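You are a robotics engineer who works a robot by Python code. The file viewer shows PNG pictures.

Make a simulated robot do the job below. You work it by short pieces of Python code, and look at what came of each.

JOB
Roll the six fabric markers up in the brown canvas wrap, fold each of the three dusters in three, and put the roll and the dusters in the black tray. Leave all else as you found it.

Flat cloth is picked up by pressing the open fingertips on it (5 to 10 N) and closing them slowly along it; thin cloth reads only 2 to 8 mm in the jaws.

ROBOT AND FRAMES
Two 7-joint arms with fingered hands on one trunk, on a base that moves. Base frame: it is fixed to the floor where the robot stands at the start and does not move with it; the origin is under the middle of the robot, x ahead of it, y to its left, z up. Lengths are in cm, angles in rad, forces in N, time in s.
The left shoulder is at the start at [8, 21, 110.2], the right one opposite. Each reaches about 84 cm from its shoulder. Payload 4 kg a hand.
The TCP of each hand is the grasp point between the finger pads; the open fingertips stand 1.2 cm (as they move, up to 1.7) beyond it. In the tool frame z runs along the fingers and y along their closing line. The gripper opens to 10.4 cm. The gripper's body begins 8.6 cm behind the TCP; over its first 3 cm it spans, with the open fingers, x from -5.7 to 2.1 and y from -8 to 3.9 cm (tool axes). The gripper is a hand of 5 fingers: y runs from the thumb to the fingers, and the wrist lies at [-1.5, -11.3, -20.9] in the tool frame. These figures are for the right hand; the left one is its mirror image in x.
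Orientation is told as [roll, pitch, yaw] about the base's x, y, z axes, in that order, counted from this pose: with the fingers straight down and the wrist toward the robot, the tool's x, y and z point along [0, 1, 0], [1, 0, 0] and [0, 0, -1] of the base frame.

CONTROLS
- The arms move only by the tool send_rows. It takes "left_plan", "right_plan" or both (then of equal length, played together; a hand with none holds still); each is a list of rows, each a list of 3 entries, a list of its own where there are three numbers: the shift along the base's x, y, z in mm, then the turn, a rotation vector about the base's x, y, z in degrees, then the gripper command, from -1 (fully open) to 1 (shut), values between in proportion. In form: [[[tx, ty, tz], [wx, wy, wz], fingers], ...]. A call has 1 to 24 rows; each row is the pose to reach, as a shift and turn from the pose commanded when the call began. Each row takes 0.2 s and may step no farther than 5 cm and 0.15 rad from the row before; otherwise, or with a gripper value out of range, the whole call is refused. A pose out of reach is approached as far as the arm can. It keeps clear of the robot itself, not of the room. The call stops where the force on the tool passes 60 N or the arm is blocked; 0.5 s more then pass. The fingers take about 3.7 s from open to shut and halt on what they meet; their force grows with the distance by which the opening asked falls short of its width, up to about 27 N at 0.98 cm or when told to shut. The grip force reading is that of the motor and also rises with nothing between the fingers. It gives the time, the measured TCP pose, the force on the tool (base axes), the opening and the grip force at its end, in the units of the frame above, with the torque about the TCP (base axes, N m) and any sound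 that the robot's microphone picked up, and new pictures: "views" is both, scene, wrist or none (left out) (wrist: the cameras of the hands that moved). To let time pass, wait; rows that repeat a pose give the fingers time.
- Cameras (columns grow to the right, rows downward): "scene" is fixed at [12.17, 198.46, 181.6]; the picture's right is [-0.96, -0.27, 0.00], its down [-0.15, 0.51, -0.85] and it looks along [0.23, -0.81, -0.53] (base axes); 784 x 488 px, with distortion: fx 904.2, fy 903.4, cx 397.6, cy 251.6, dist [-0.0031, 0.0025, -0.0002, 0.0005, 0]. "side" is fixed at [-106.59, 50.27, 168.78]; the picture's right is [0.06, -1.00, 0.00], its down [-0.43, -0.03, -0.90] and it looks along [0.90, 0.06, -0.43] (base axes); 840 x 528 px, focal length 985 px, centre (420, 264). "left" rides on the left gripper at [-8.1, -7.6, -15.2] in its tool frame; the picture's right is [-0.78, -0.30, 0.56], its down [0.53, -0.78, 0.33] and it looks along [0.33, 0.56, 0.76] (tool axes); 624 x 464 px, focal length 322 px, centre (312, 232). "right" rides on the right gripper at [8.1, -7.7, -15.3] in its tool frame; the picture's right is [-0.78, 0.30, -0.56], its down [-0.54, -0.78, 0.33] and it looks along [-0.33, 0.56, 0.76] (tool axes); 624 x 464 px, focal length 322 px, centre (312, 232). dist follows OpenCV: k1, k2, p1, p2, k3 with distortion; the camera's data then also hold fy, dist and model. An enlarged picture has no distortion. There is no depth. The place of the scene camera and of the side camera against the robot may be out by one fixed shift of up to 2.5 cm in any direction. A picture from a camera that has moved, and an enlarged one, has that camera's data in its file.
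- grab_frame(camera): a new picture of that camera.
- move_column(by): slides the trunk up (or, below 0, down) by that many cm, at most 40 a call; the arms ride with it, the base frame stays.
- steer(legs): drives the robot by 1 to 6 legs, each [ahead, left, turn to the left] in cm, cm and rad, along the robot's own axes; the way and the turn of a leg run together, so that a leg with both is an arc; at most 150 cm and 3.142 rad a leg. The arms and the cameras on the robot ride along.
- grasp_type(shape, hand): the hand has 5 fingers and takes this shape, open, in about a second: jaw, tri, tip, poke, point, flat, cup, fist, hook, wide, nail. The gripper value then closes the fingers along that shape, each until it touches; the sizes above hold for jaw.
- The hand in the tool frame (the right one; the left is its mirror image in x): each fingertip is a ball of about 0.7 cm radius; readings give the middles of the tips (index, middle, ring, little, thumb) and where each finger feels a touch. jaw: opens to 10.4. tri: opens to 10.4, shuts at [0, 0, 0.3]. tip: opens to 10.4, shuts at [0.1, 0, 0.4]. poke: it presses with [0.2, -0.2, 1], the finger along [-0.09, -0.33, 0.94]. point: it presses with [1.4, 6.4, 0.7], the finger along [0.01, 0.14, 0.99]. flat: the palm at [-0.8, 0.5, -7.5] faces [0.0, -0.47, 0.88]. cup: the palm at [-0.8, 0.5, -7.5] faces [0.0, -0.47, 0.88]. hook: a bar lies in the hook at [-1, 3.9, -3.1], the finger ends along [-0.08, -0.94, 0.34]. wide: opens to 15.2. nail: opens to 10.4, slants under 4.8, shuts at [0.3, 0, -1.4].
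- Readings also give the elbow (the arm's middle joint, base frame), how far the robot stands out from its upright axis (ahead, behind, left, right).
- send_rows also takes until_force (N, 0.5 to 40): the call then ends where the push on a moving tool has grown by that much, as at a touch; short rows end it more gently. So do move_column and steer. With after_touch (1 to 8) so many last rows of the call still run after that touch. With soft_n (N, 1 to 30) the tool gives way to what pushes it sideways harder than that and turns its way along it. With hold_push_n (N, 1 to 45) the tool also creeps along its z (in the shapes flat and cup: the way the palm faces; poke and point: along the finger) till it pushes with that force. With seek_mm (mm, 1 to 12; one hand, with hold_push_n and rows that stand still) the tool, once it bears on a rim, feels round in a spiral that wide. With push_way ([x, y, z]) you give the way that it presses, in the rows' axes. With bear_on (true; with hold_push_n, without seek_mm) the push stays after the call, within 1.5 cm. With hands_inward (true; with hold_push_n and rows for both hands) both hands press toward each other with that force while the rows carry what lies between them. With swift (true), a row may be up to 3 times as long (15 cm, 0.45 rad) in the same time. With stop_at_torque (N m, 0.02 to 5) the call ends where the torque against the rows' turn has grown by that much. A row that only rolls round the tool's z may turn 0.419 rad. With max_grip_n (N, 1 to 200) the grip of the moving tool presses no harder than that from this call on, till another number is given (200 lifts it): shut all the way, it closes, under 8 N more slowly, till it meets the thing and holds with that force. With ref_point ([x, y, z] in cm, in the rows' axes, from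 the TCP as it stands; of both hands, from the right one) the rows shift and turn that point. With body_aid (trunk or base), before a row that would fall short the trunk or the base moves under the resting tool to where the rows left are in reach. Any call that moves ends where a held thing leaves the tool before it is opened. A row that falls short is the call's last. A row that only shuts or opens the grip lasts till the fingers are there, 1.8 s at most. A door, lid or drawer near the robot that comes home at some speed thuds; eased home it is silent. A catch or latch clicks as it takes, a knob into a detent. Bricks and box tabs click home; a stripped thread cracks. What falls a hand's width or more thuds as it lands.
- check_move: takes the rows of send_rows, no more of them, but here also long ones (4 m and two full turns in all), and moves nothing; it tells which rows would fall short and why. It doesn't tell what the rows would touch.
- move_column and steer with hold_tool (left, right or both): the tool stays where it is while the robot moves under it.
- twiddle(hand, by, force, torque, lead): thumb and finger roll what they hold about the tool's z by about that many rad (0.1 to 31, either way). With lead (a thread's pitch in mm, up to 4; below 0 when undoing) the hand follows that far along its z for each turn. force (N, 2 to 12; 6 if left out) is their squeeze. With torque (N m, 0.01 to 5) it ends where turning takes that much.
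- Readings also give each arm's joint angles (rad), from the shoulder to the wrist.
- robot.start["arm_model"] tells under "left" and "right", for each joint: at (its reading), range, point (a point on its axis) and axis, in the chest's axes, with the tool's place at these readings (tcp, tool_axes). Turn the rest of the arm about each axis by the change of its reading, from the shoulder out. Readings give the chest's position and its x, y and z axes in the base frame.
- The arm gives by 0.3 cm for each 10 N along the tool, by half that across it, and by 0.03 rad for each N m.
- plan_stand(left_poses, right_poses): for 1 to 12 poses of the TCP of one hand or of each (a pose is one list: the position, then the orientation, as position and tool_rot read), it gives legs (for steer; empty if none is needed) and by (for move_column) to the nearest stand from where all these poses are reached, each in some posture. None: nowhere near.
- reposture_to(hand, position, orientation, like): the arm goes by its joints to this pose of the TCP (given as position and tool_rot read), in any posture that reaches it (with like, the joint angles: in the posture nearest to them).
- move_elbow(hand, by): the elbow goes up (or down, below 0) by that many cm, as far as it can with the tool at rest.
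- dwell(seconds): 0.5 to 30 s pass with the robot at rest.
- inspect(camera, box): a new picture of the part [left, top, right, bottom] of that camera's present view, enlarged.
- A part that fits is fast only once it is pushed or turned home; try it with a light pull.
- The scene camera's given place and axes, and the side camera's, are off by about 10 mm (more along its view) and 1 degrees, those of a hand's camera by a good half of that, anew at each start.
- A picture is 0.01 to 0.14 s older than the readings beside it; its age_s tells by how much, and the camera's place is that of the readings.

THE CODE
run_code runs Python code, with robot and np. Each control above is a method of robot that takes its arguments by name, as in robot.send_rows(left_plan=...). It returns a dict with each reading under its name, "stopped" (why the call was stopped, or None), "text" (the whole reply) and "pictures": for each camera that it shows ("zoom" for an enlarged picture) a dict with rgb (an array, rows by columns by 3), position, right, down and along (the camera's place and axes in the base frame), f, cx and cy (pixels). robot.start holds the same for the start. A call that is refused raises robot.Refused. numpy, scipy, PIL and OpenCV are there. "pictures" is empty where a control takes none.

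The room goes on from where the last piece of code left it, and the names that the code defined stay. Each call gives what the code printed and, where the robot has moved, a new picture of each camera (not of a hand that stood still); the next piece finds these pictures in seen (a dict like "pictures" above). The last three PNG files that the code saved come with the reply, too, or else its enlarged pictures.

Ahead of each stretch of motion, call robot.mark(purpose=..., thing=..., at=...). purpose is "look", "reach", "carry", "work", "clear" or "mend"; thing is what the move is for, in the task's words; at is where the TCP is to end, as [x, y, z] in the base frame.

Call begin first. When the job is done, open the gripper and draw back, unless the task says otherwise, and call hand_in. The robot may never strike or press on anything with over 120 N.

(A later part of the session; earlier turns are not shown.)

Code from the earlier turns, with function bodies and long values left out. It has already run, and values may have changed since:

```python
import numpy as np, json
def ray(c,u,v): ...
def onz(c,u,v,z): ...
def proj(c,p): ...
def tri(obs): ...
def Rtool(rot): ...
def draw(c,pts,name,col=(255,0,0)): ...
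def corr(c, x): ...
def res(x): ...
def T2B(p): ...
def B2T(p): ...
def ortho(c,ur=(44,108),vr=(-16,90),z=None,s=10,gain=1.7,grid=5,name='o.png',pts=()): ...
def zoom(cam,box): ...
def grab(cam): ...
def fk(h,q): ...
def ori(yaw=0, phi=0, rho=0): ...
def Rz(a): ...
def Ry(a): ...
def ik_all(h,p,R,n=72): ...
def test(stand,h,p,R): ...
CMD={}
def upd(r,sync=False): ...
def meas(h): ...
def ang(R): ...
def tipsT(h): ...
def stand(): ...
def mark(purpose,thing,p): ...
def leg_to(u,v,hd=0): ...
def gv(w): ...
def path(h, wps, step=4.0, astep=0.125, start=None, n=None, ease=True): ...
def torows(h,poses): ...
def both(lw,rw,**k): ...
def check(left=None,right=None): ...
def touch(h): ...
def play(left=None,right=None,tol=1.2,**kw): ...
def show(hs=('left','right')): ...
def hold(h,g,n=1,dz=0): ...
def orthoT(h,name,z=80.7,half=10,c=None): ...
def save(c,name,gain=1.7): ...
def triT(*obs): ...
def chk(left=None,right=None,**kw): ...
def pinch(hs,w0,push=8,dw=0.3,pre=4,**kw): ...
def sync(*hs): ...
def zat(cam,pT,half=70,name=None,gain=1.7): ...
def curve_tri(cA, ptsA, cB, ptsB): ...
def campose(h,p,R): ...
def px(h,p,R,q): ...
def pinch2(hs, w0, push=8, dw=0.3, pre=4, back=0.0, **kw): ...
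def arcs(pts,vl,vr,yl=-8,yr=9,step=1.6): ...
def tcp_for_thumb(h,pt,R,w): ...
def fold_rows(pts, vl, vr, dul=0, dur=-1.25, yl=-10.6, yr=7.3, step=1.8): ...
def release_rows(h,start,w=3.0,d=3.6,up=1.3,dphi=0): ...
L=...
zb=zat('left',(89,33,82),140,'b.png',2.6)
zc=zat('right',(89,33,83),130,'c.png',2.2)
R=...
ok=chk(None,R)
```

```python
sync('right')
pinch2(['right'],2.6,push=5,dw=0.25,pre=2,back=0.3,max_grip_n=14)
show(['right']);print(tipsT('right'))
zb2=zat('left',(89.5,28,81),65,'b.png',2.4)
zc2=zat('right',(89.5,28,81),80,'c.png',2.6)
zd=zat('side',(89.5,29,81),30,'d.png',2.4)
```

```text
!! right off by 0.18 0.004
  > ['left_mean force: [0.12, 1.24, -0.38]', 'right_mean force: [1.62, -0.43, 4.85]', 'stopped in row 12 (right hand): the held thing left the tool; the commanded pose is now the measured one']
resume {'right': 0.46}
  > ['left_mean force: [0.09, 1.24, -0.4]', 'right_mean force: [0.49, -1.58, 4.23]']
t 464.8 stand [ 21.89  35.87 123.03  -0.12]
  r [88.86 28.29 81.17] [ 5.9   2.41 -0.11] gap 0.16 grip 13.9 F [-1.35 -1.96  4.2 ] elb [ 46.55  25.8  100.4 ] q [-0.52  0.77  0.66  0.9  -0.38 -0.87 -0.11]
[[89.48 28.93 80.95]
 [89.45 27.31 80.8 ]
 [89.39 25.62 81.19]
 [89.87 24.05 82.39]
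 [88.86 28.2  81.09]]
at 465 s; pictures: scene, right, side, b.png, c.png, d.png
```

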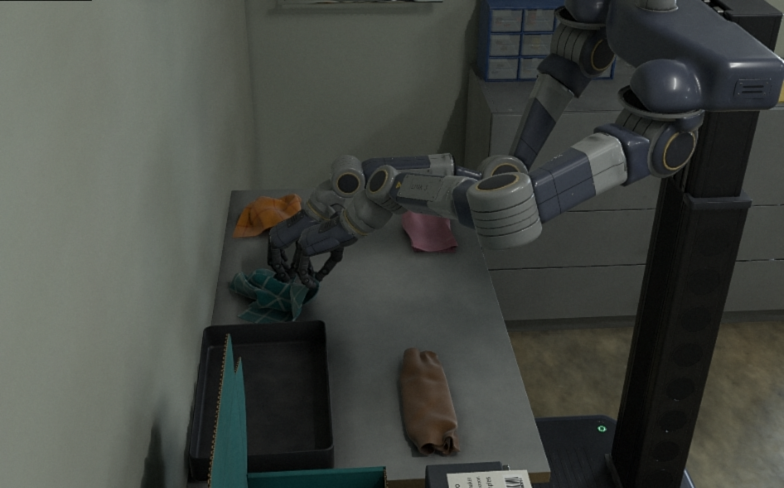

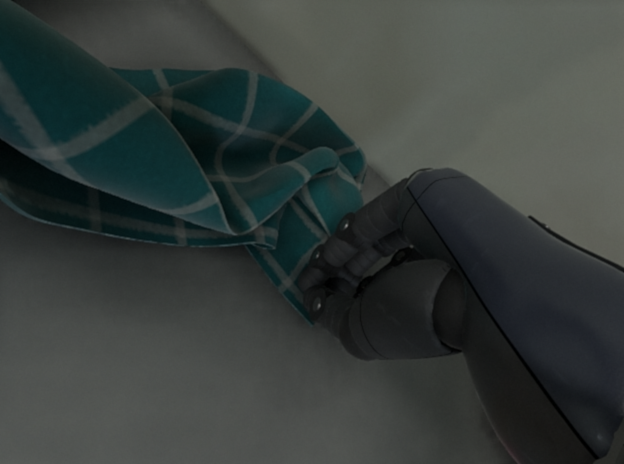

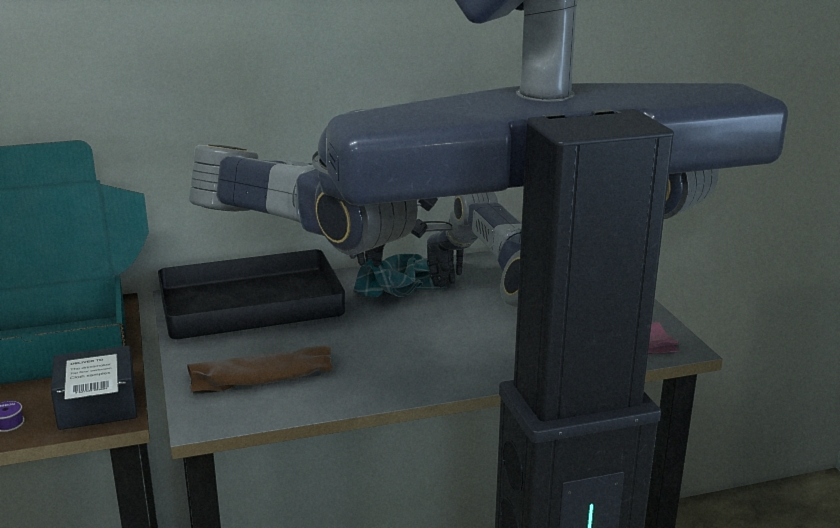

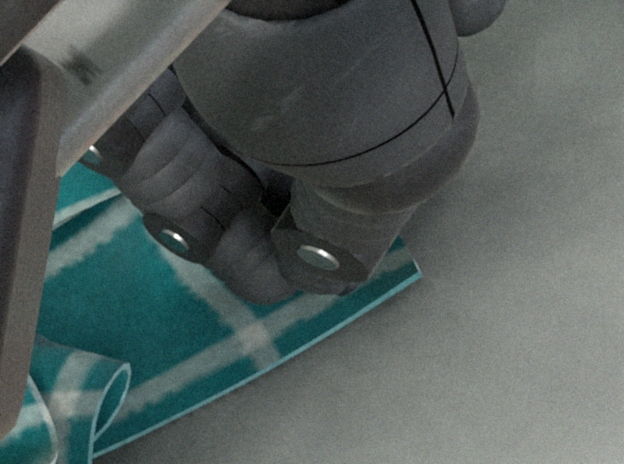

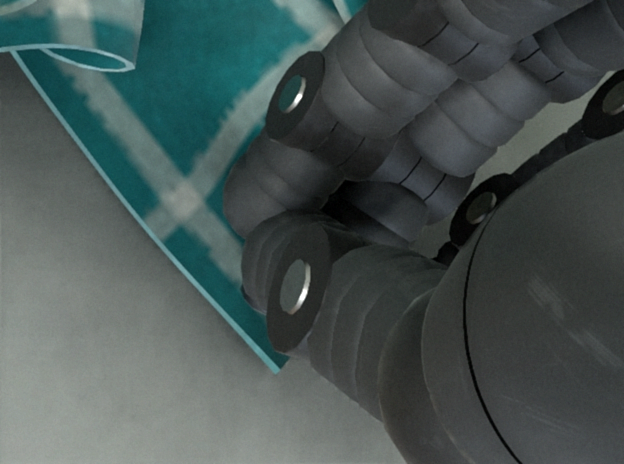

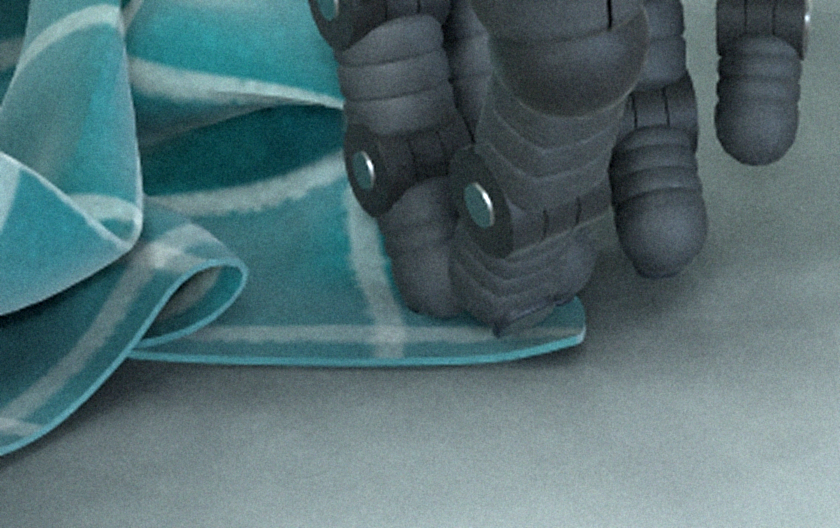

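```python
sync('left')
mark('mend','teal duster',(86,44,95))
L=path('left',[((84.5,43.6,93),ori(-10,7),None),((86,44,95),ori(-10,8),None)],step=1.8)
ok=chk(L);print(ok)
if ok:play(L)
show()
za=zat('scene',(90,35,85),70,'a.png',2.4)
zc=zat('right',(89,33,84),200,'c.png',2.4)
zd=zat('side',(89.5,34,84),60,'d.png',2.4)
```

```text
True
!! left off by 0.12 0.004
  > ['stopped in row 5 (right hand): the held thing left the tool; the commanded pose is now the measured one']
t 466.5 stand [ 21.89  35.87 123.19  -0.12]
  l [85.95 44.01 94.89] [-10.2    8.02   0.11] gap 0.87 grip 14.6 F [-0.01  0.85 -1.2 ] elb [ 55.86  72.1  121.9 ] q [ 0.47  1.51 -1.83  1.38  0.84 -0.81  1.11]
  r [88.92 28.32 81.22] [ 5.84  2.41 -0.11] gap 0.05 grip 14.2 F [-1.03 -0.8   0.9 ] elb [ 46.52  25.71 100.6 ] q [-0.52  0.77  0.66  0.9  -0.38 -0.86 -0.1 ]
at 467 s; pictures: scene, left, side, a.png, c.png, d.png
```

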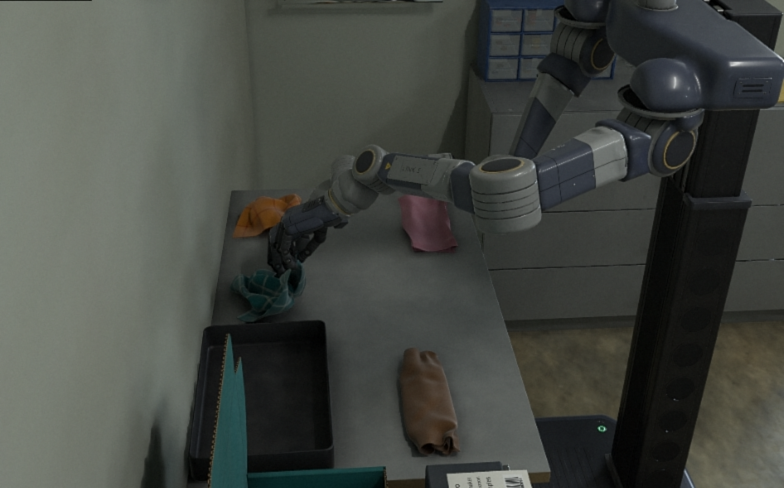

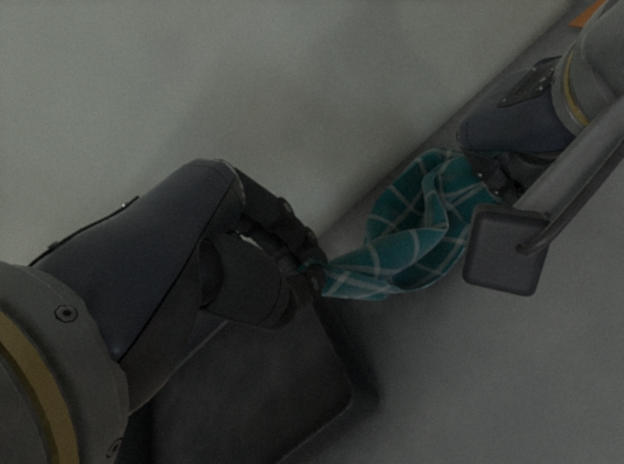

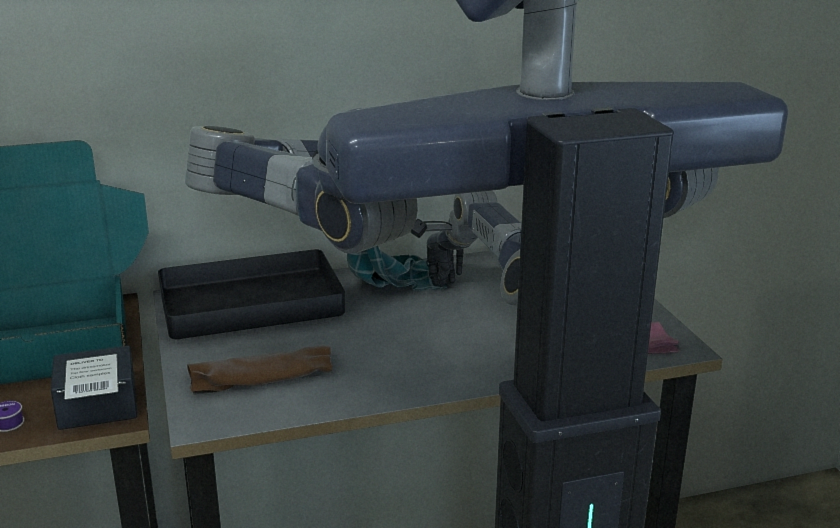

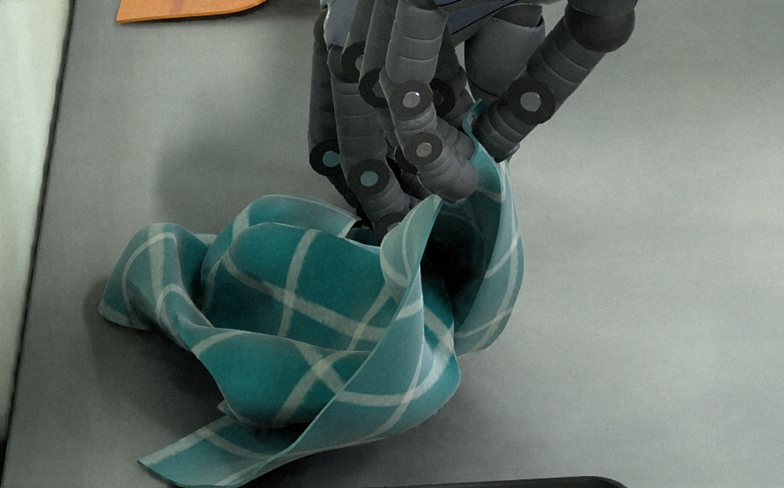

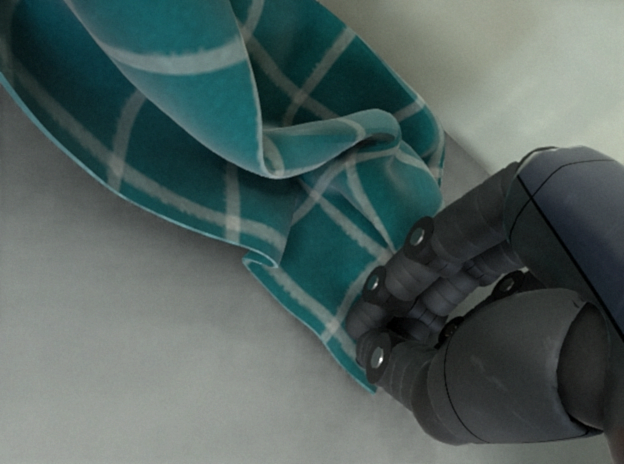

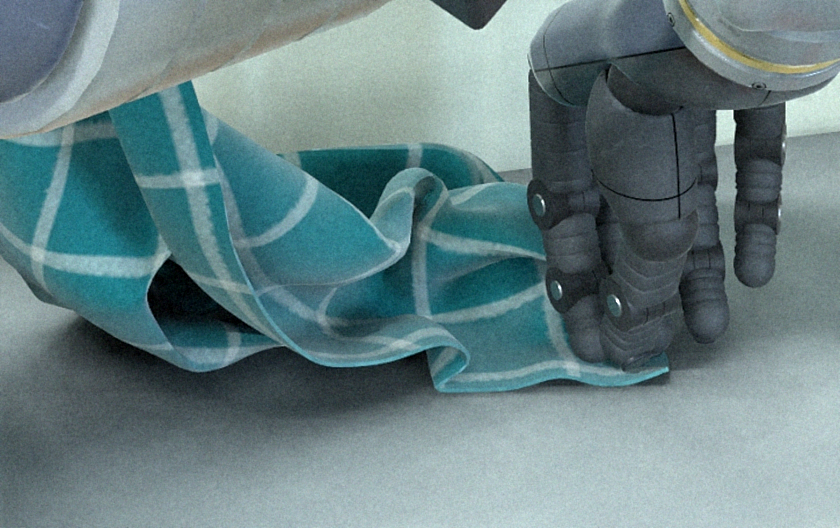

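```python
sync('left')
L=path('left',[((85.5,46,98.3),ori(-10,9),None)],step=1.5)
ok=chk(L);print(ok)
if ok:play(L)
show()
za=zat('scene',(90,35,85),70,'a.png',2.4)
zc=zat('right',(89,33,84),200,'c.png',2.4)
zd=zat('side',(89.5,34,84),60,'d.png',2.4)
```

```text
True
t 468.4 stand [ 21.89  35.87 123.2   -0.12]
  l [85.5  45.92 98.28] [-10.2    9.11   0.11] gap 0.87 grip 14.1 F [-0.24  1.68 -2.2 ] elb [ 54.58  74.16 123.6 ] q [ 0.55  1.57 -1.78  1.46  0.89 -0.84  1.07]
  r [88.91 28.3  81.21] [ 5.84  2.41 -0.11] gap 0.07 grip 14.0 F [-0.96 -0.29  1.6 ] elb [ 46.52  25.71 100.6 ] q [-0.52  0.77  0.66  0.9  -0.38 -0.86 -0.1 ]
at 469 s; pictures: scene, left, side, a.png, c.png, d.png
```

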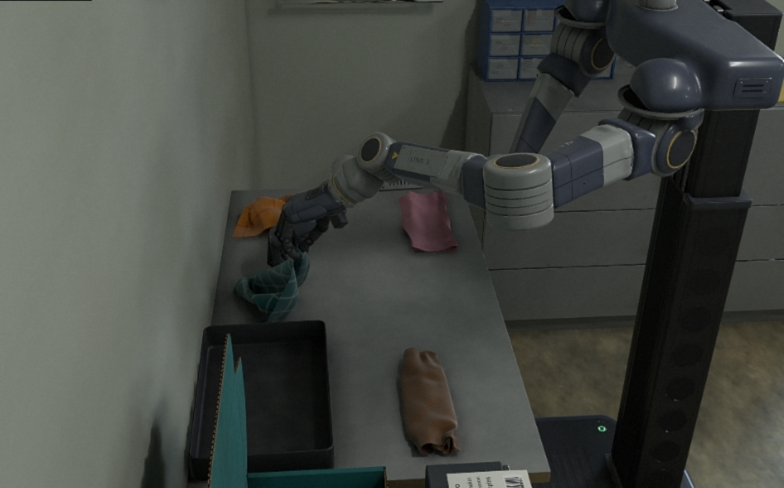

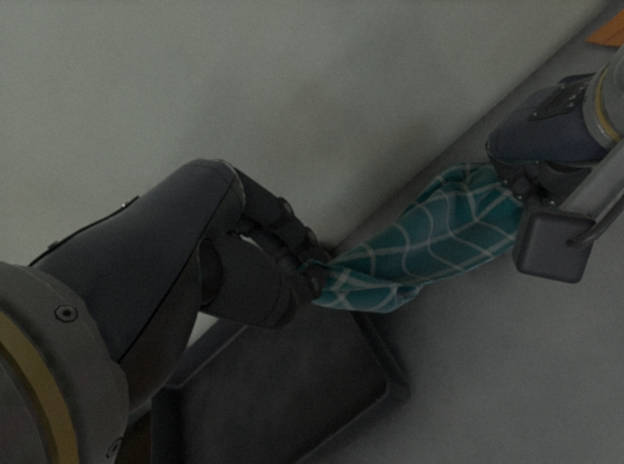

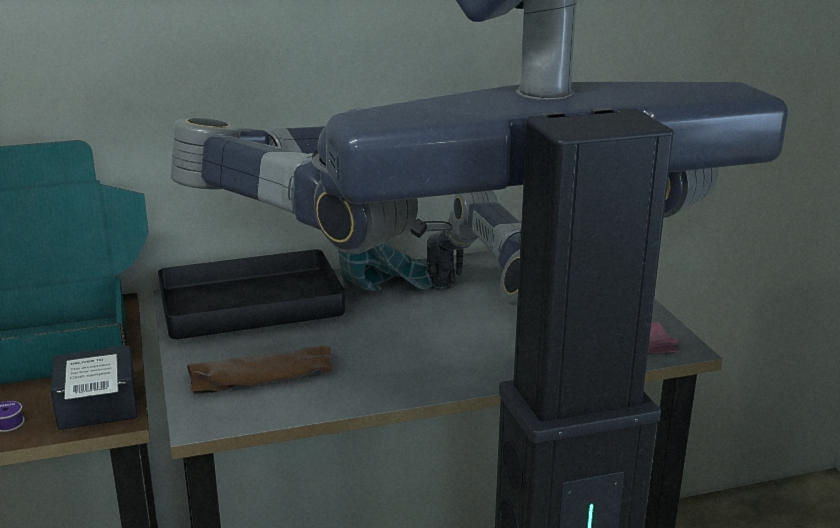

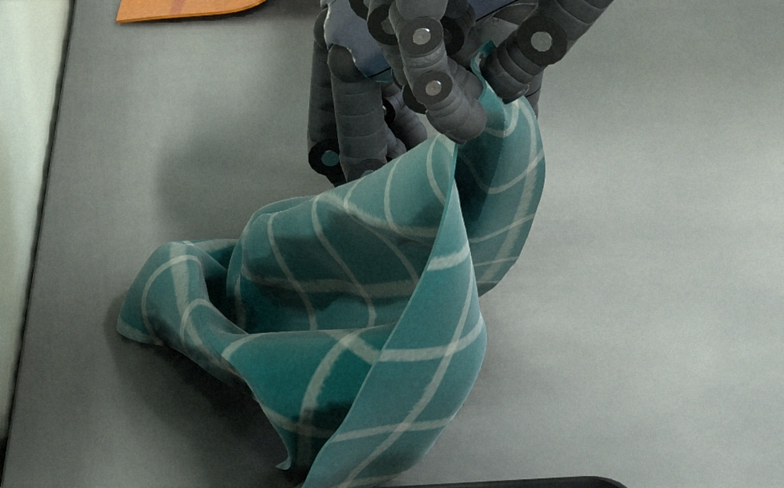

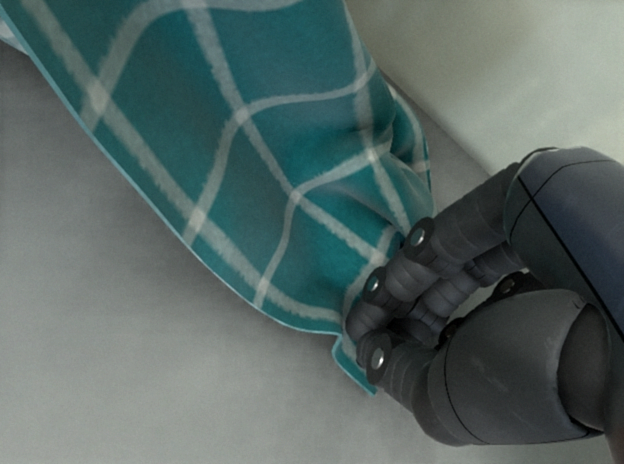

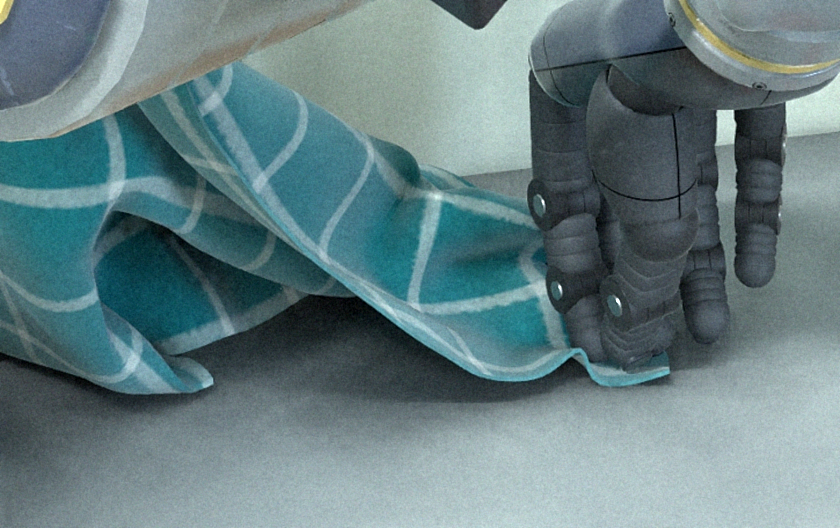

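```python
sync('right')
p,Rr=CMD['right']
mark('mend','teal duster',(84.9,27.5,81.2))
R=[(p,Rr,1)]*2+[(p+np.array([-4,-0.8,0])*k/5,Rr,1) for k in range(1,6)]
play(None,R,hold_push_n=5)
show(['right'])
za=zat('scene',(88,33,83),70,'a.png',2.4)
zc=zat('right',(87,30,82),170,'c.png',2.4)
zd=zat('side',(87,31,82),50,'d.png',2.4)
```

```text
t 470.4 stand [ 21.89  35.87 123.2   -0.12]
  r [85.11 27.54 81.19] [ 5.72  2.92 -0.  ] gap 0.07 grip 14.2 F [ 3.37 -1.86  5.3 ] elb [42.84 25.23 98.1 ] q [-0.6   0.63  0.67  1.11 -0.3  -0.93 -0.11]
at 471 s; pictures: scene, right, side, a.png, c.png, d.png
```

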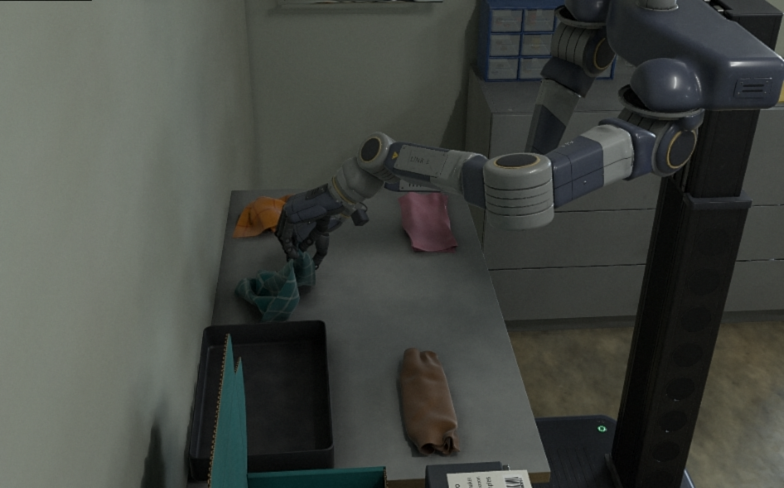

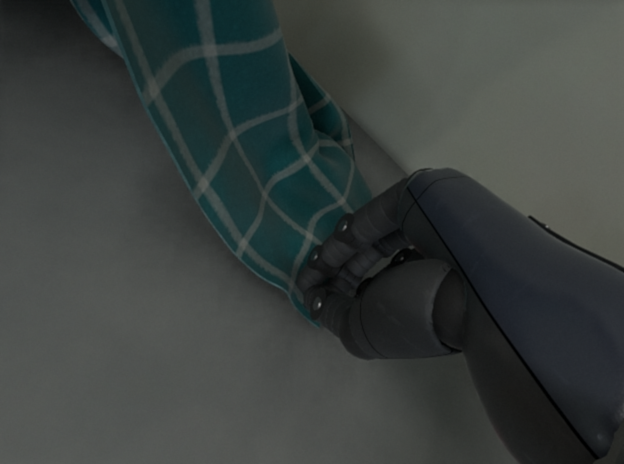

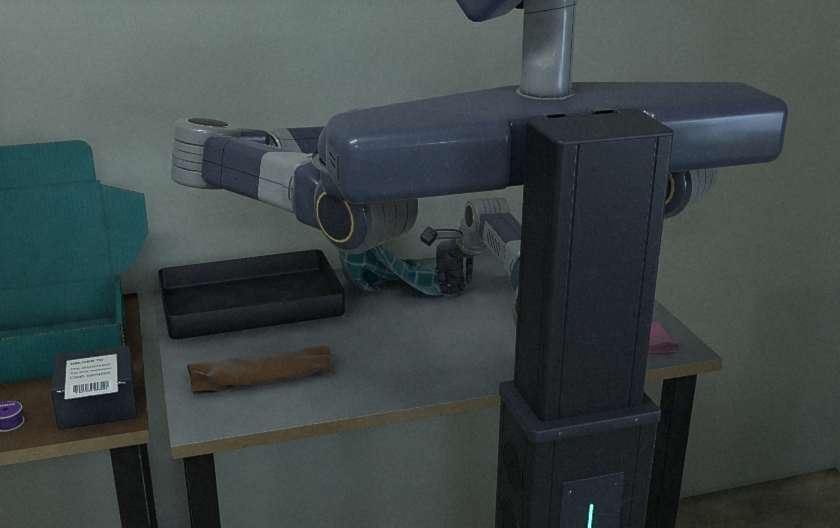

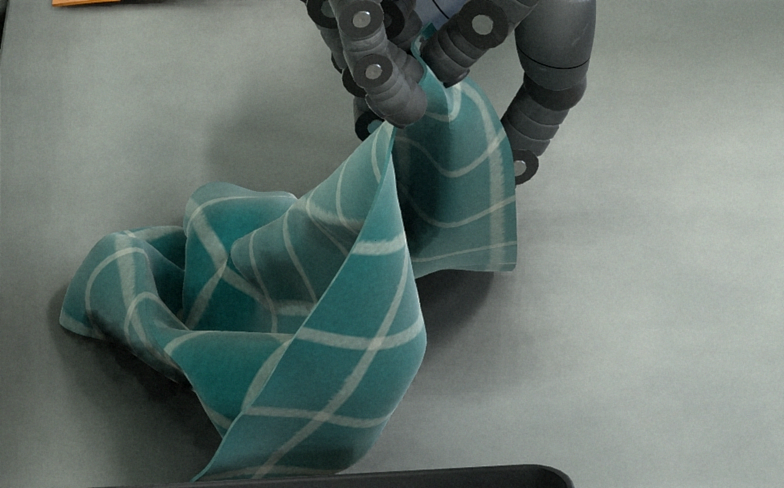

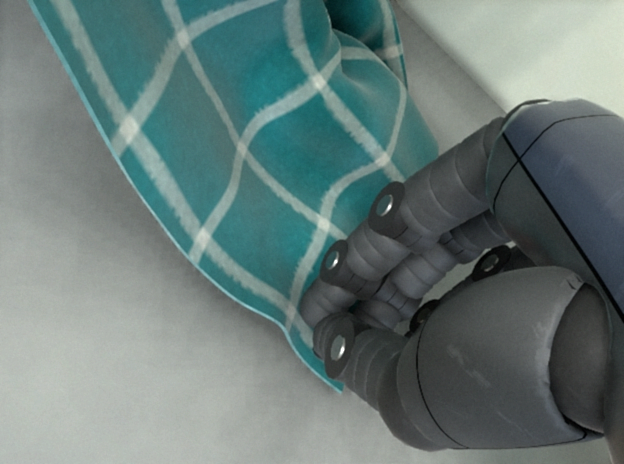

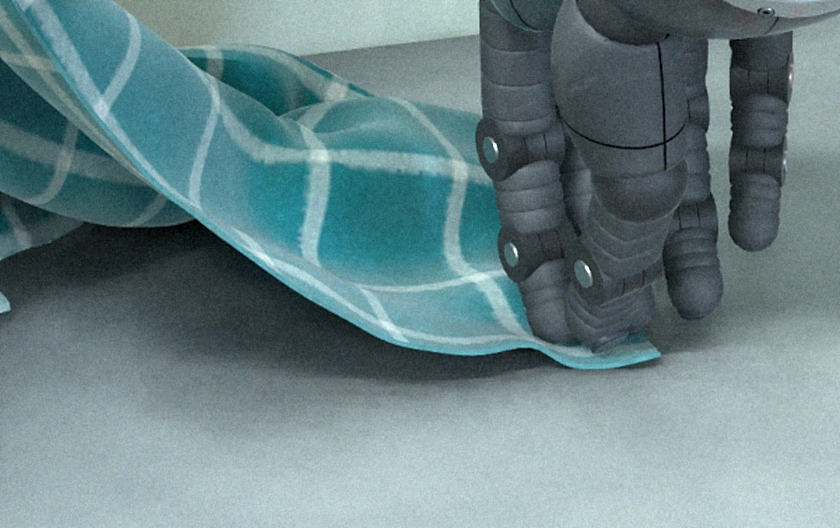

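```python
sync('right')
p,Rr=CMD['right']
R=path('right',[(p+[0,0,1.2],Rr,gv(0.5)),((85.0,28.2,83.6),ori(4,3),gv(3.8))],step=0.6)
R+=[R[-1]]
play(None,R)
show(['right'])
zc=zat('right',(86,29,81),110,'c.png',2.4)
zd=zat('side',(86,30,81),40,'d.png',2.4)
zb=zat('left',(86,29,81),80,'b.png',2.4)
```

```text
t 472.8 stand [ 21.89  35.87 123.2   -0.12]
  r [84.82 28.1  83.24] [ 4.12  2.52 -0.29] gap 3.89 grip 0.1 F [ 2.52 -0.38 -0.9 ] elb [42.82 25.77 98.3 ] q [-0.63  0.65  0.66  1.17 -0.35 -1.   -0.05]
at 473 s; pictures: scene, right, side, c.png, d.png, b.png
```

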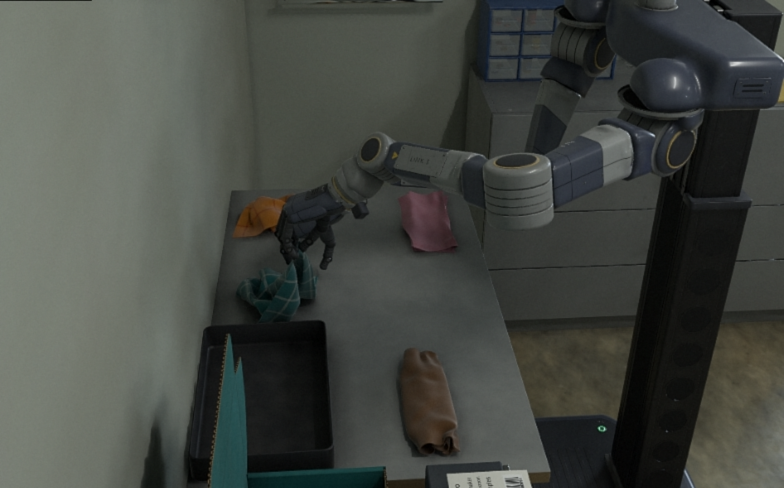

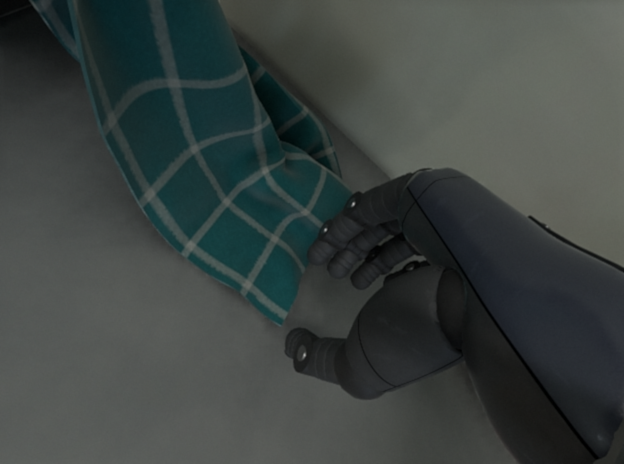

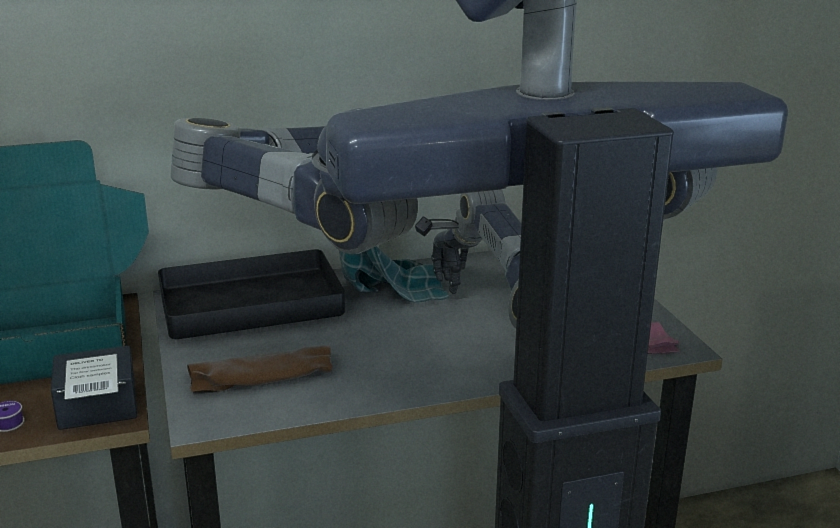

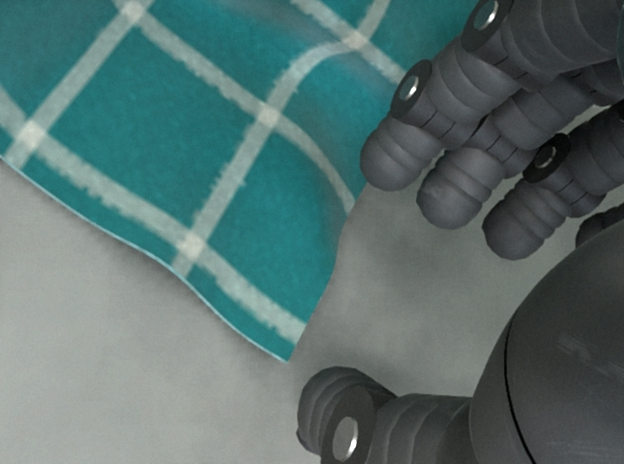

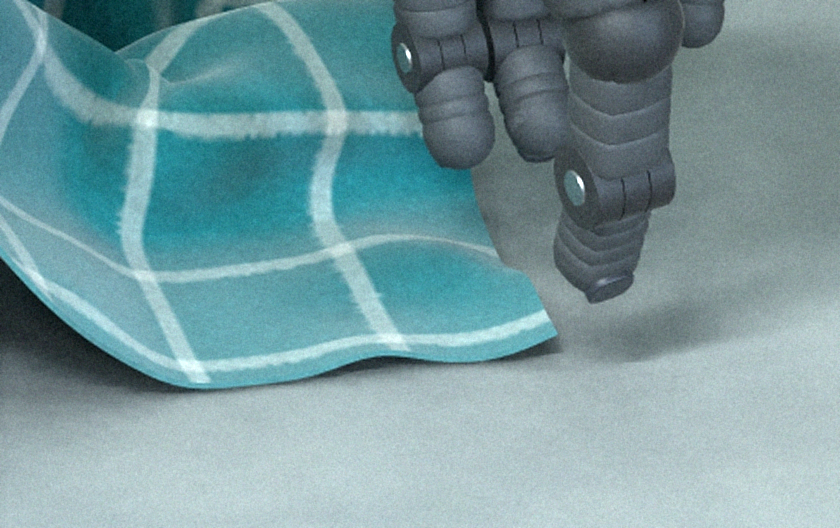

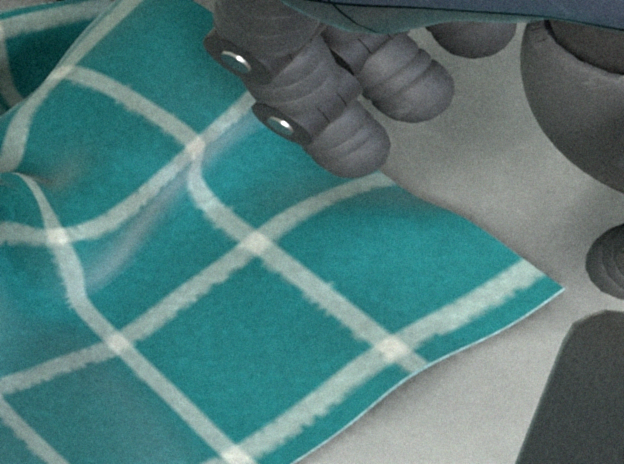

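```python
C_=triT((zc,288,362),(zd,556,333),(zb,565,289));print('C',C_)
print('cross edge',triT((zc,178,273),(zd,400,353),(zb,422,368)))
S_=triT((zc,351,207),(zd,492,252),(zb,388,178));print('side',S_)
print('cross2',triT((zc,267,117),(zd,340,247),(zb,256,244)))
print('cross3',triT((zc,355,40),(zd,335,122),(zb,196,146)))
```

```text
C (array([83.43, 28.15, 80.63]), [0.02, 0.04, 0.01])
cross edge (array([83.84, 31.09, 80.42]), [0.04, 0.0, 0.03])
side (array([87.68, 28.06, 80.29]), [0.09, 0.03, 0.06])
cross2 (array([88.18, 31.02, 80.55]), [0.12, 0.07, 0.11])
cross3 (array([90.32, 30.46, 82.15]), [0.15, 0.07, 0.1])
at 473 s; pictures: none, as the robot has not moved
```

```python
sync('right')
mark('reach','teal duster',(86.6,29.9,81.4))
R=path('right',[((86.2,29.6,82.8),ori(0,1),gv(3.7)),((86.7,29.9,81.45),ori(-2,0.3),gv(3.7))],step=1.2)
ok=chk(None,R);print(ok)
if ok and play(None,R):
    pinch2(['right'],3.7,push=7,dw=0.3,pre=3,back=0.0,max_grip_n=14)
show(['right'])
zc=zat('right',(86,29,81),110,'c.png',2.4)
zd=zat('side',(86,30,81),40,'d.png',2.4)
zb=zat('left',(86,29,81),80,'b.png',2.4)
```

```text
True
  > ['left_mean force: [-0.38, 1.39, -1.39]', 'right_mean force: [0.89, -0.56, 6.36]']
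t 479.9 stand [ 21.89  35.87 123.2   -0.12]
  r [86.73 29.96 81.14] [-1.78  0.69  0.29] gap 0.99 grip 14.3 F [-0.05 -0.73  8.  ] elb [ 44.96  26.7  100.  ] q [-0.61  0.74  0.65  0.95 -0.51 -0.93  0.15]
at 480 s; pictures: scene, right, side, c.png, d.png, b.png
```

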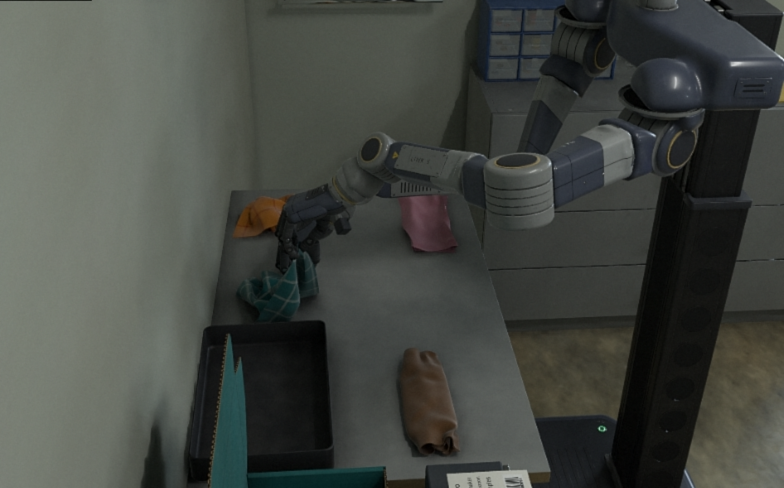

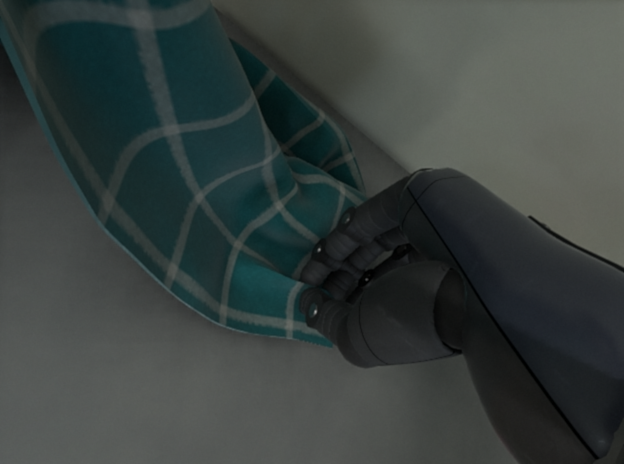

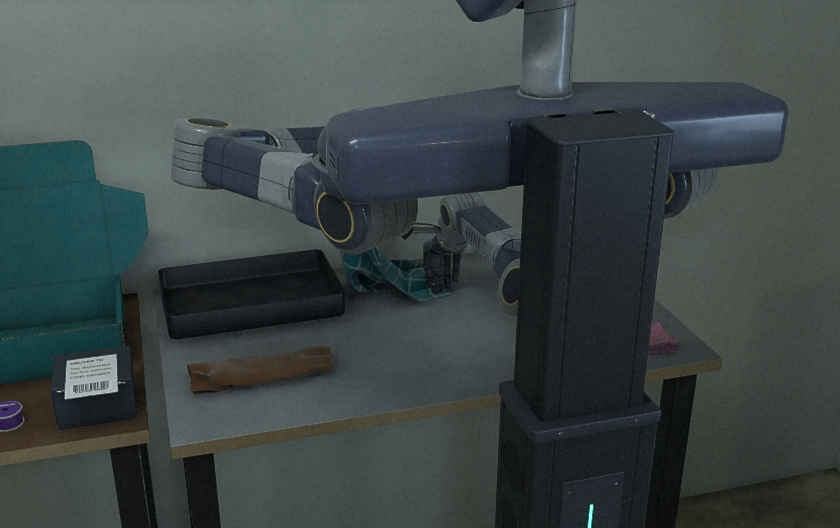

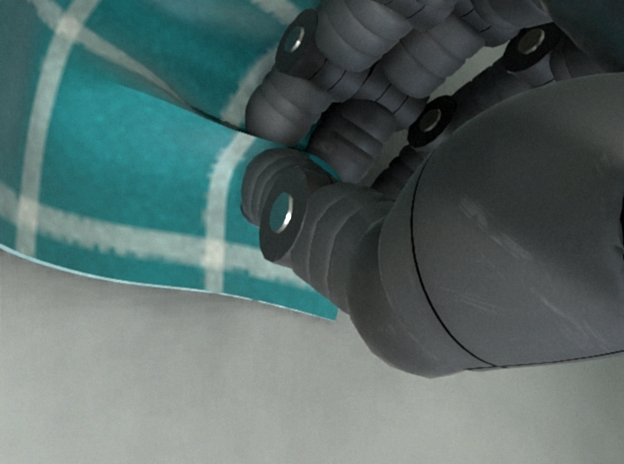

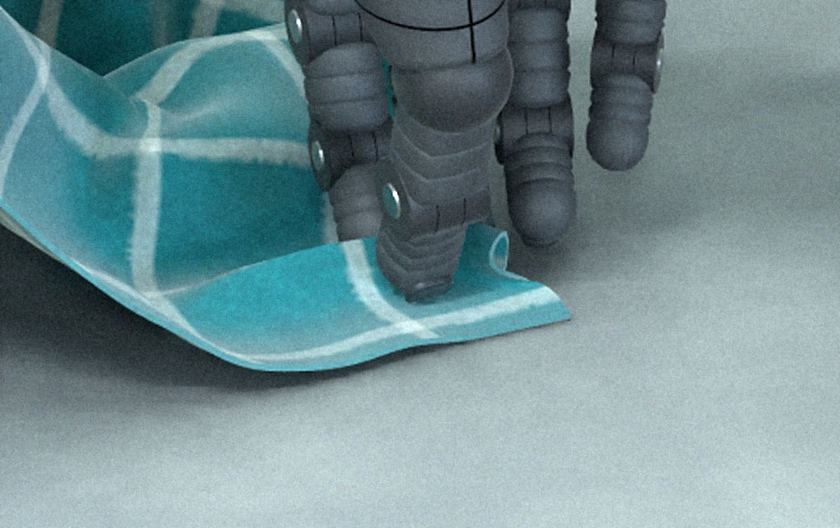

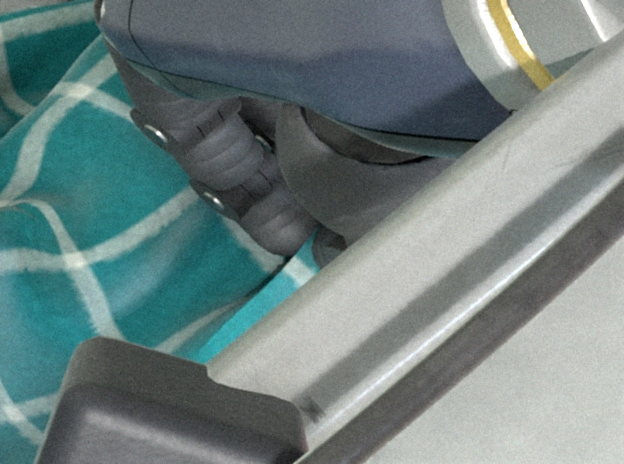

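```python
sync()
mark('work','teal duster',(79,46,109))
L,R=both([((85,46,99.5),ori(-8,10),None),((82.5,46.3,104),ori(-6,13),None),((79,46.5,109),ori(-5,15),None)],
         [((86.3,29,85.5),ori(0,4),None),((83,24.5,97),ori(3,11),None),((79,21.5,108),ori(5,15),None)],step=3)
ok=chk(L,R);print(ok)
if ok:play(L,R)
show()
za=zat('scene',(79,35,96),130,'a.png',2.4)
zd=zat('side',(79,34,96),110,'d.png',2.4)
save(grab('right'),'c.png',2.2)
```

```text
True
t 482.6 stand [ 21.89  35.87 123.16  -0.12]
  l [ 79.02  46.49 109.  ] [-4.88 15.01 -0.17] gap 0.87 grip 13.8 F [ 1.39  1.2  -2.3 ] elb [ 51.27  77.05 129.7 ] q [ 0.69  1.79 -1.62  1.83  0.9  -1.09  1.3 ]
  r [ 78.88  21.45 107.68] [ 4.64 14.5  -0.  ] gap 0.83 grip 14.0 F [ 0.76  0.04 -2.4 ] elb [ 46.49  27.1  101.2 ] q [-0.58  0.81  0.6   1.86 -0.3  -1.61 -0.31]
at 483 s; pictures: scene, right, left, side, a.png, d.png, c.png
```

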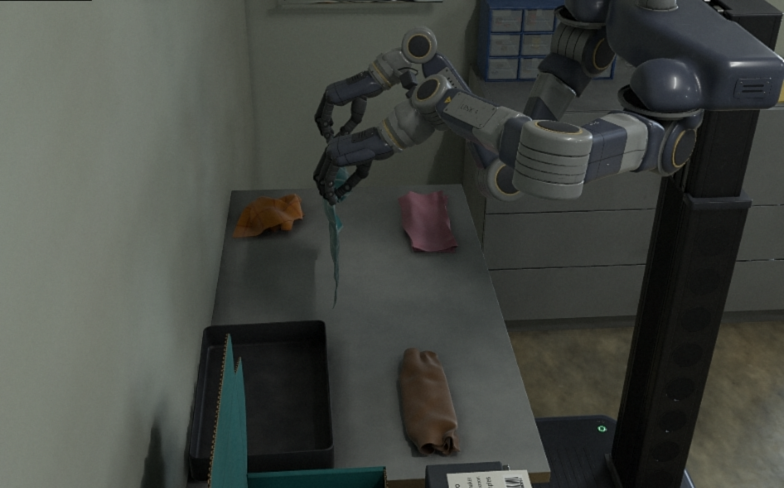

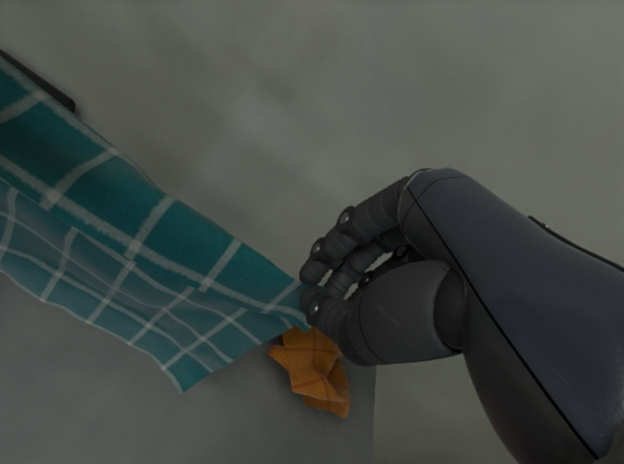

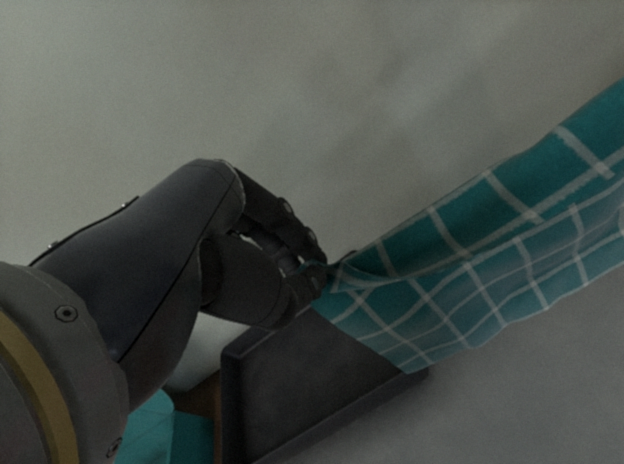

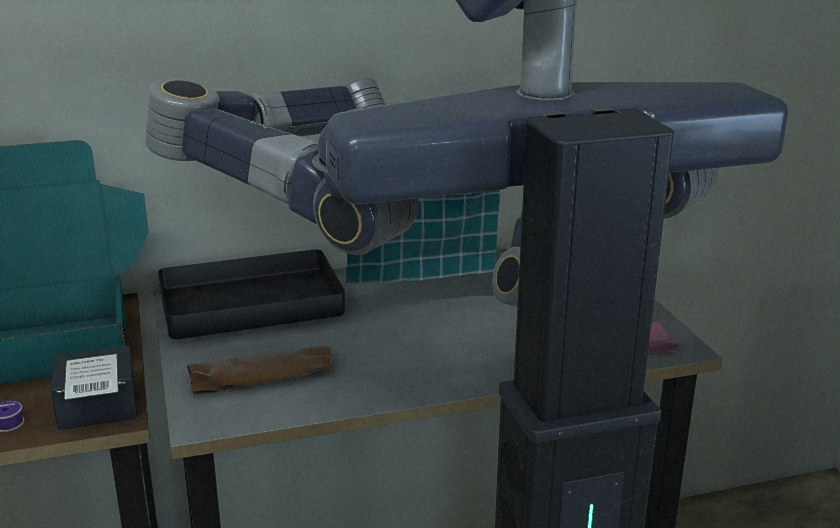

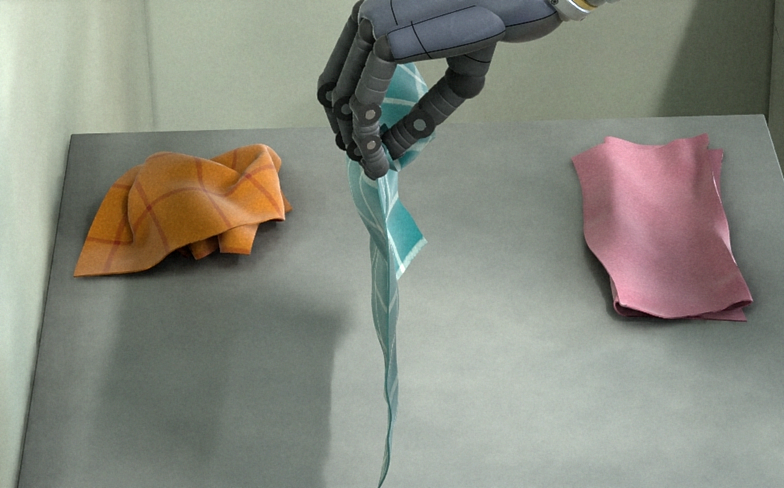

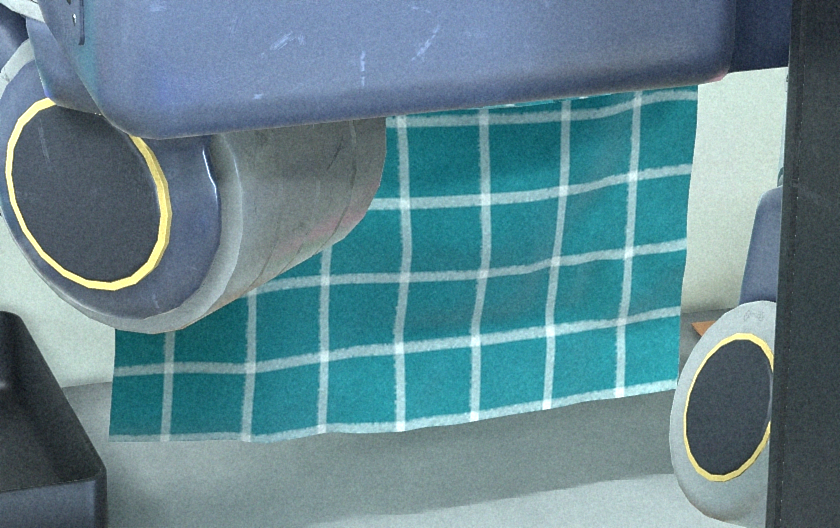

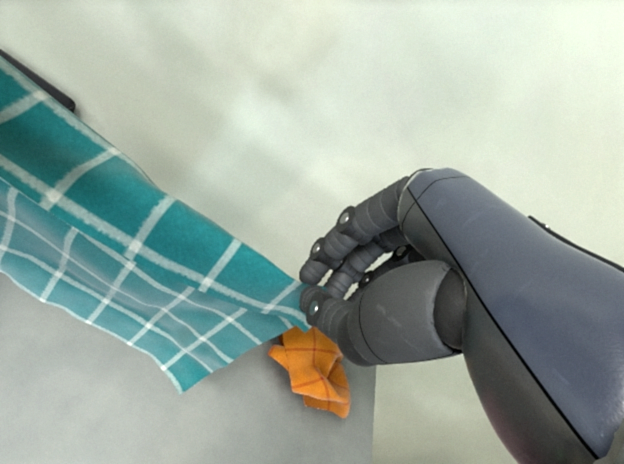

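```python
cr=grab('right');cl=grab('left');cs0=grab('scene')
print('A',triT((zd,110,440),(cl,408,375),(cs0,334,308)))
print('B',triT((zd,678,392),(cr,183,393),(za,427,242)))
import re,itertools,time
def marg(st,h,p,R):
    s=test(st,h,p,R);m=re.search(r'm(-?[\d.]+)',s);D=float(re.search(r'D(\d+)',s).group(1))
    return -1 if (m is None or D>59) else float(m.group(1))
t0=time.time();res=[]
for sg in (1,-1):
    for u0,v0,hd in itertools.product((16,22),( (-15,-5,5,15) if sg==1 else (55,65,75)),(30,45,60)):
        st=(u0,v0,123,sg*hd);hn,hf=('left','right') if sg==1 else ('right','left')
        vs=(19,32,44) if sg==1 else (51,38,25)
        m=[]
        for v,z in zip(vs,(103,92,82)):
            m.append(marg(st,hn,(52,v,z),ori(sg*70,8)));m.append(marg(st,hf,(77.5,v,z),ori(sg*75,8)))
        res.append((min(m),st,np.round(m,2)))
res.sort(key=lambda t:-t[0])
for r in res[:10]:print(r)
print(time.time()-t0)
```

```text
A (array([80.33, 49.64, 88.05]), [0.27, 0.24, 0.11])
B (array([77.24, 21.22, 88.37]), [0.03, 0.69, 0.68])
(0.31, (16, -5, 123, 60), array([0.31, 0.59, 0.56, 0.96, 0.9 , 0.69]))
(0.31, (16, 75, 123, -60), array([0.31, 0.59, 0.56, 0.96, 0.91, 0.58]))
(0.3, (16, 5, 123, 60), array([0.3 , 0.4 , 0.48, 0.71, 0.69, 1.14]))
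(0.3, (16, 65, 123, -60), array([0.3 , 0.4 , 0.48, 0.71, 0.71, 1.15]))
(0.25, (22, 5, 123, 60), array([0.25, 0.31, 0.41, 0.67, 0.72, 1.08]))
(0.24, (22, -5, 123, 60), array([0.24, 0.54, 0.54, 0.91, 0.89, 1.03]))
(0.24, (22, 65, 123, -60), array([0.24, 0.3 , 0.41, 0.67, 0.73, 1.11]))
(0.24, (22, 75, 123, -60), array([0.24, 0.53, 0.54, 0.9 , 0.89, 0.96]))
(0.23, (16, 5, 123, 45), array([0.23, 0.67, 0.41, 1.02, 0.67, 0.86]))
(0.22, (16, 65, 123, -45), array([0.22, 0.66, 0.41, 1.02, 0.75, 0.79]))
1.3525216579437256
at 485 s; pictures: none, as the robot has not moved
```

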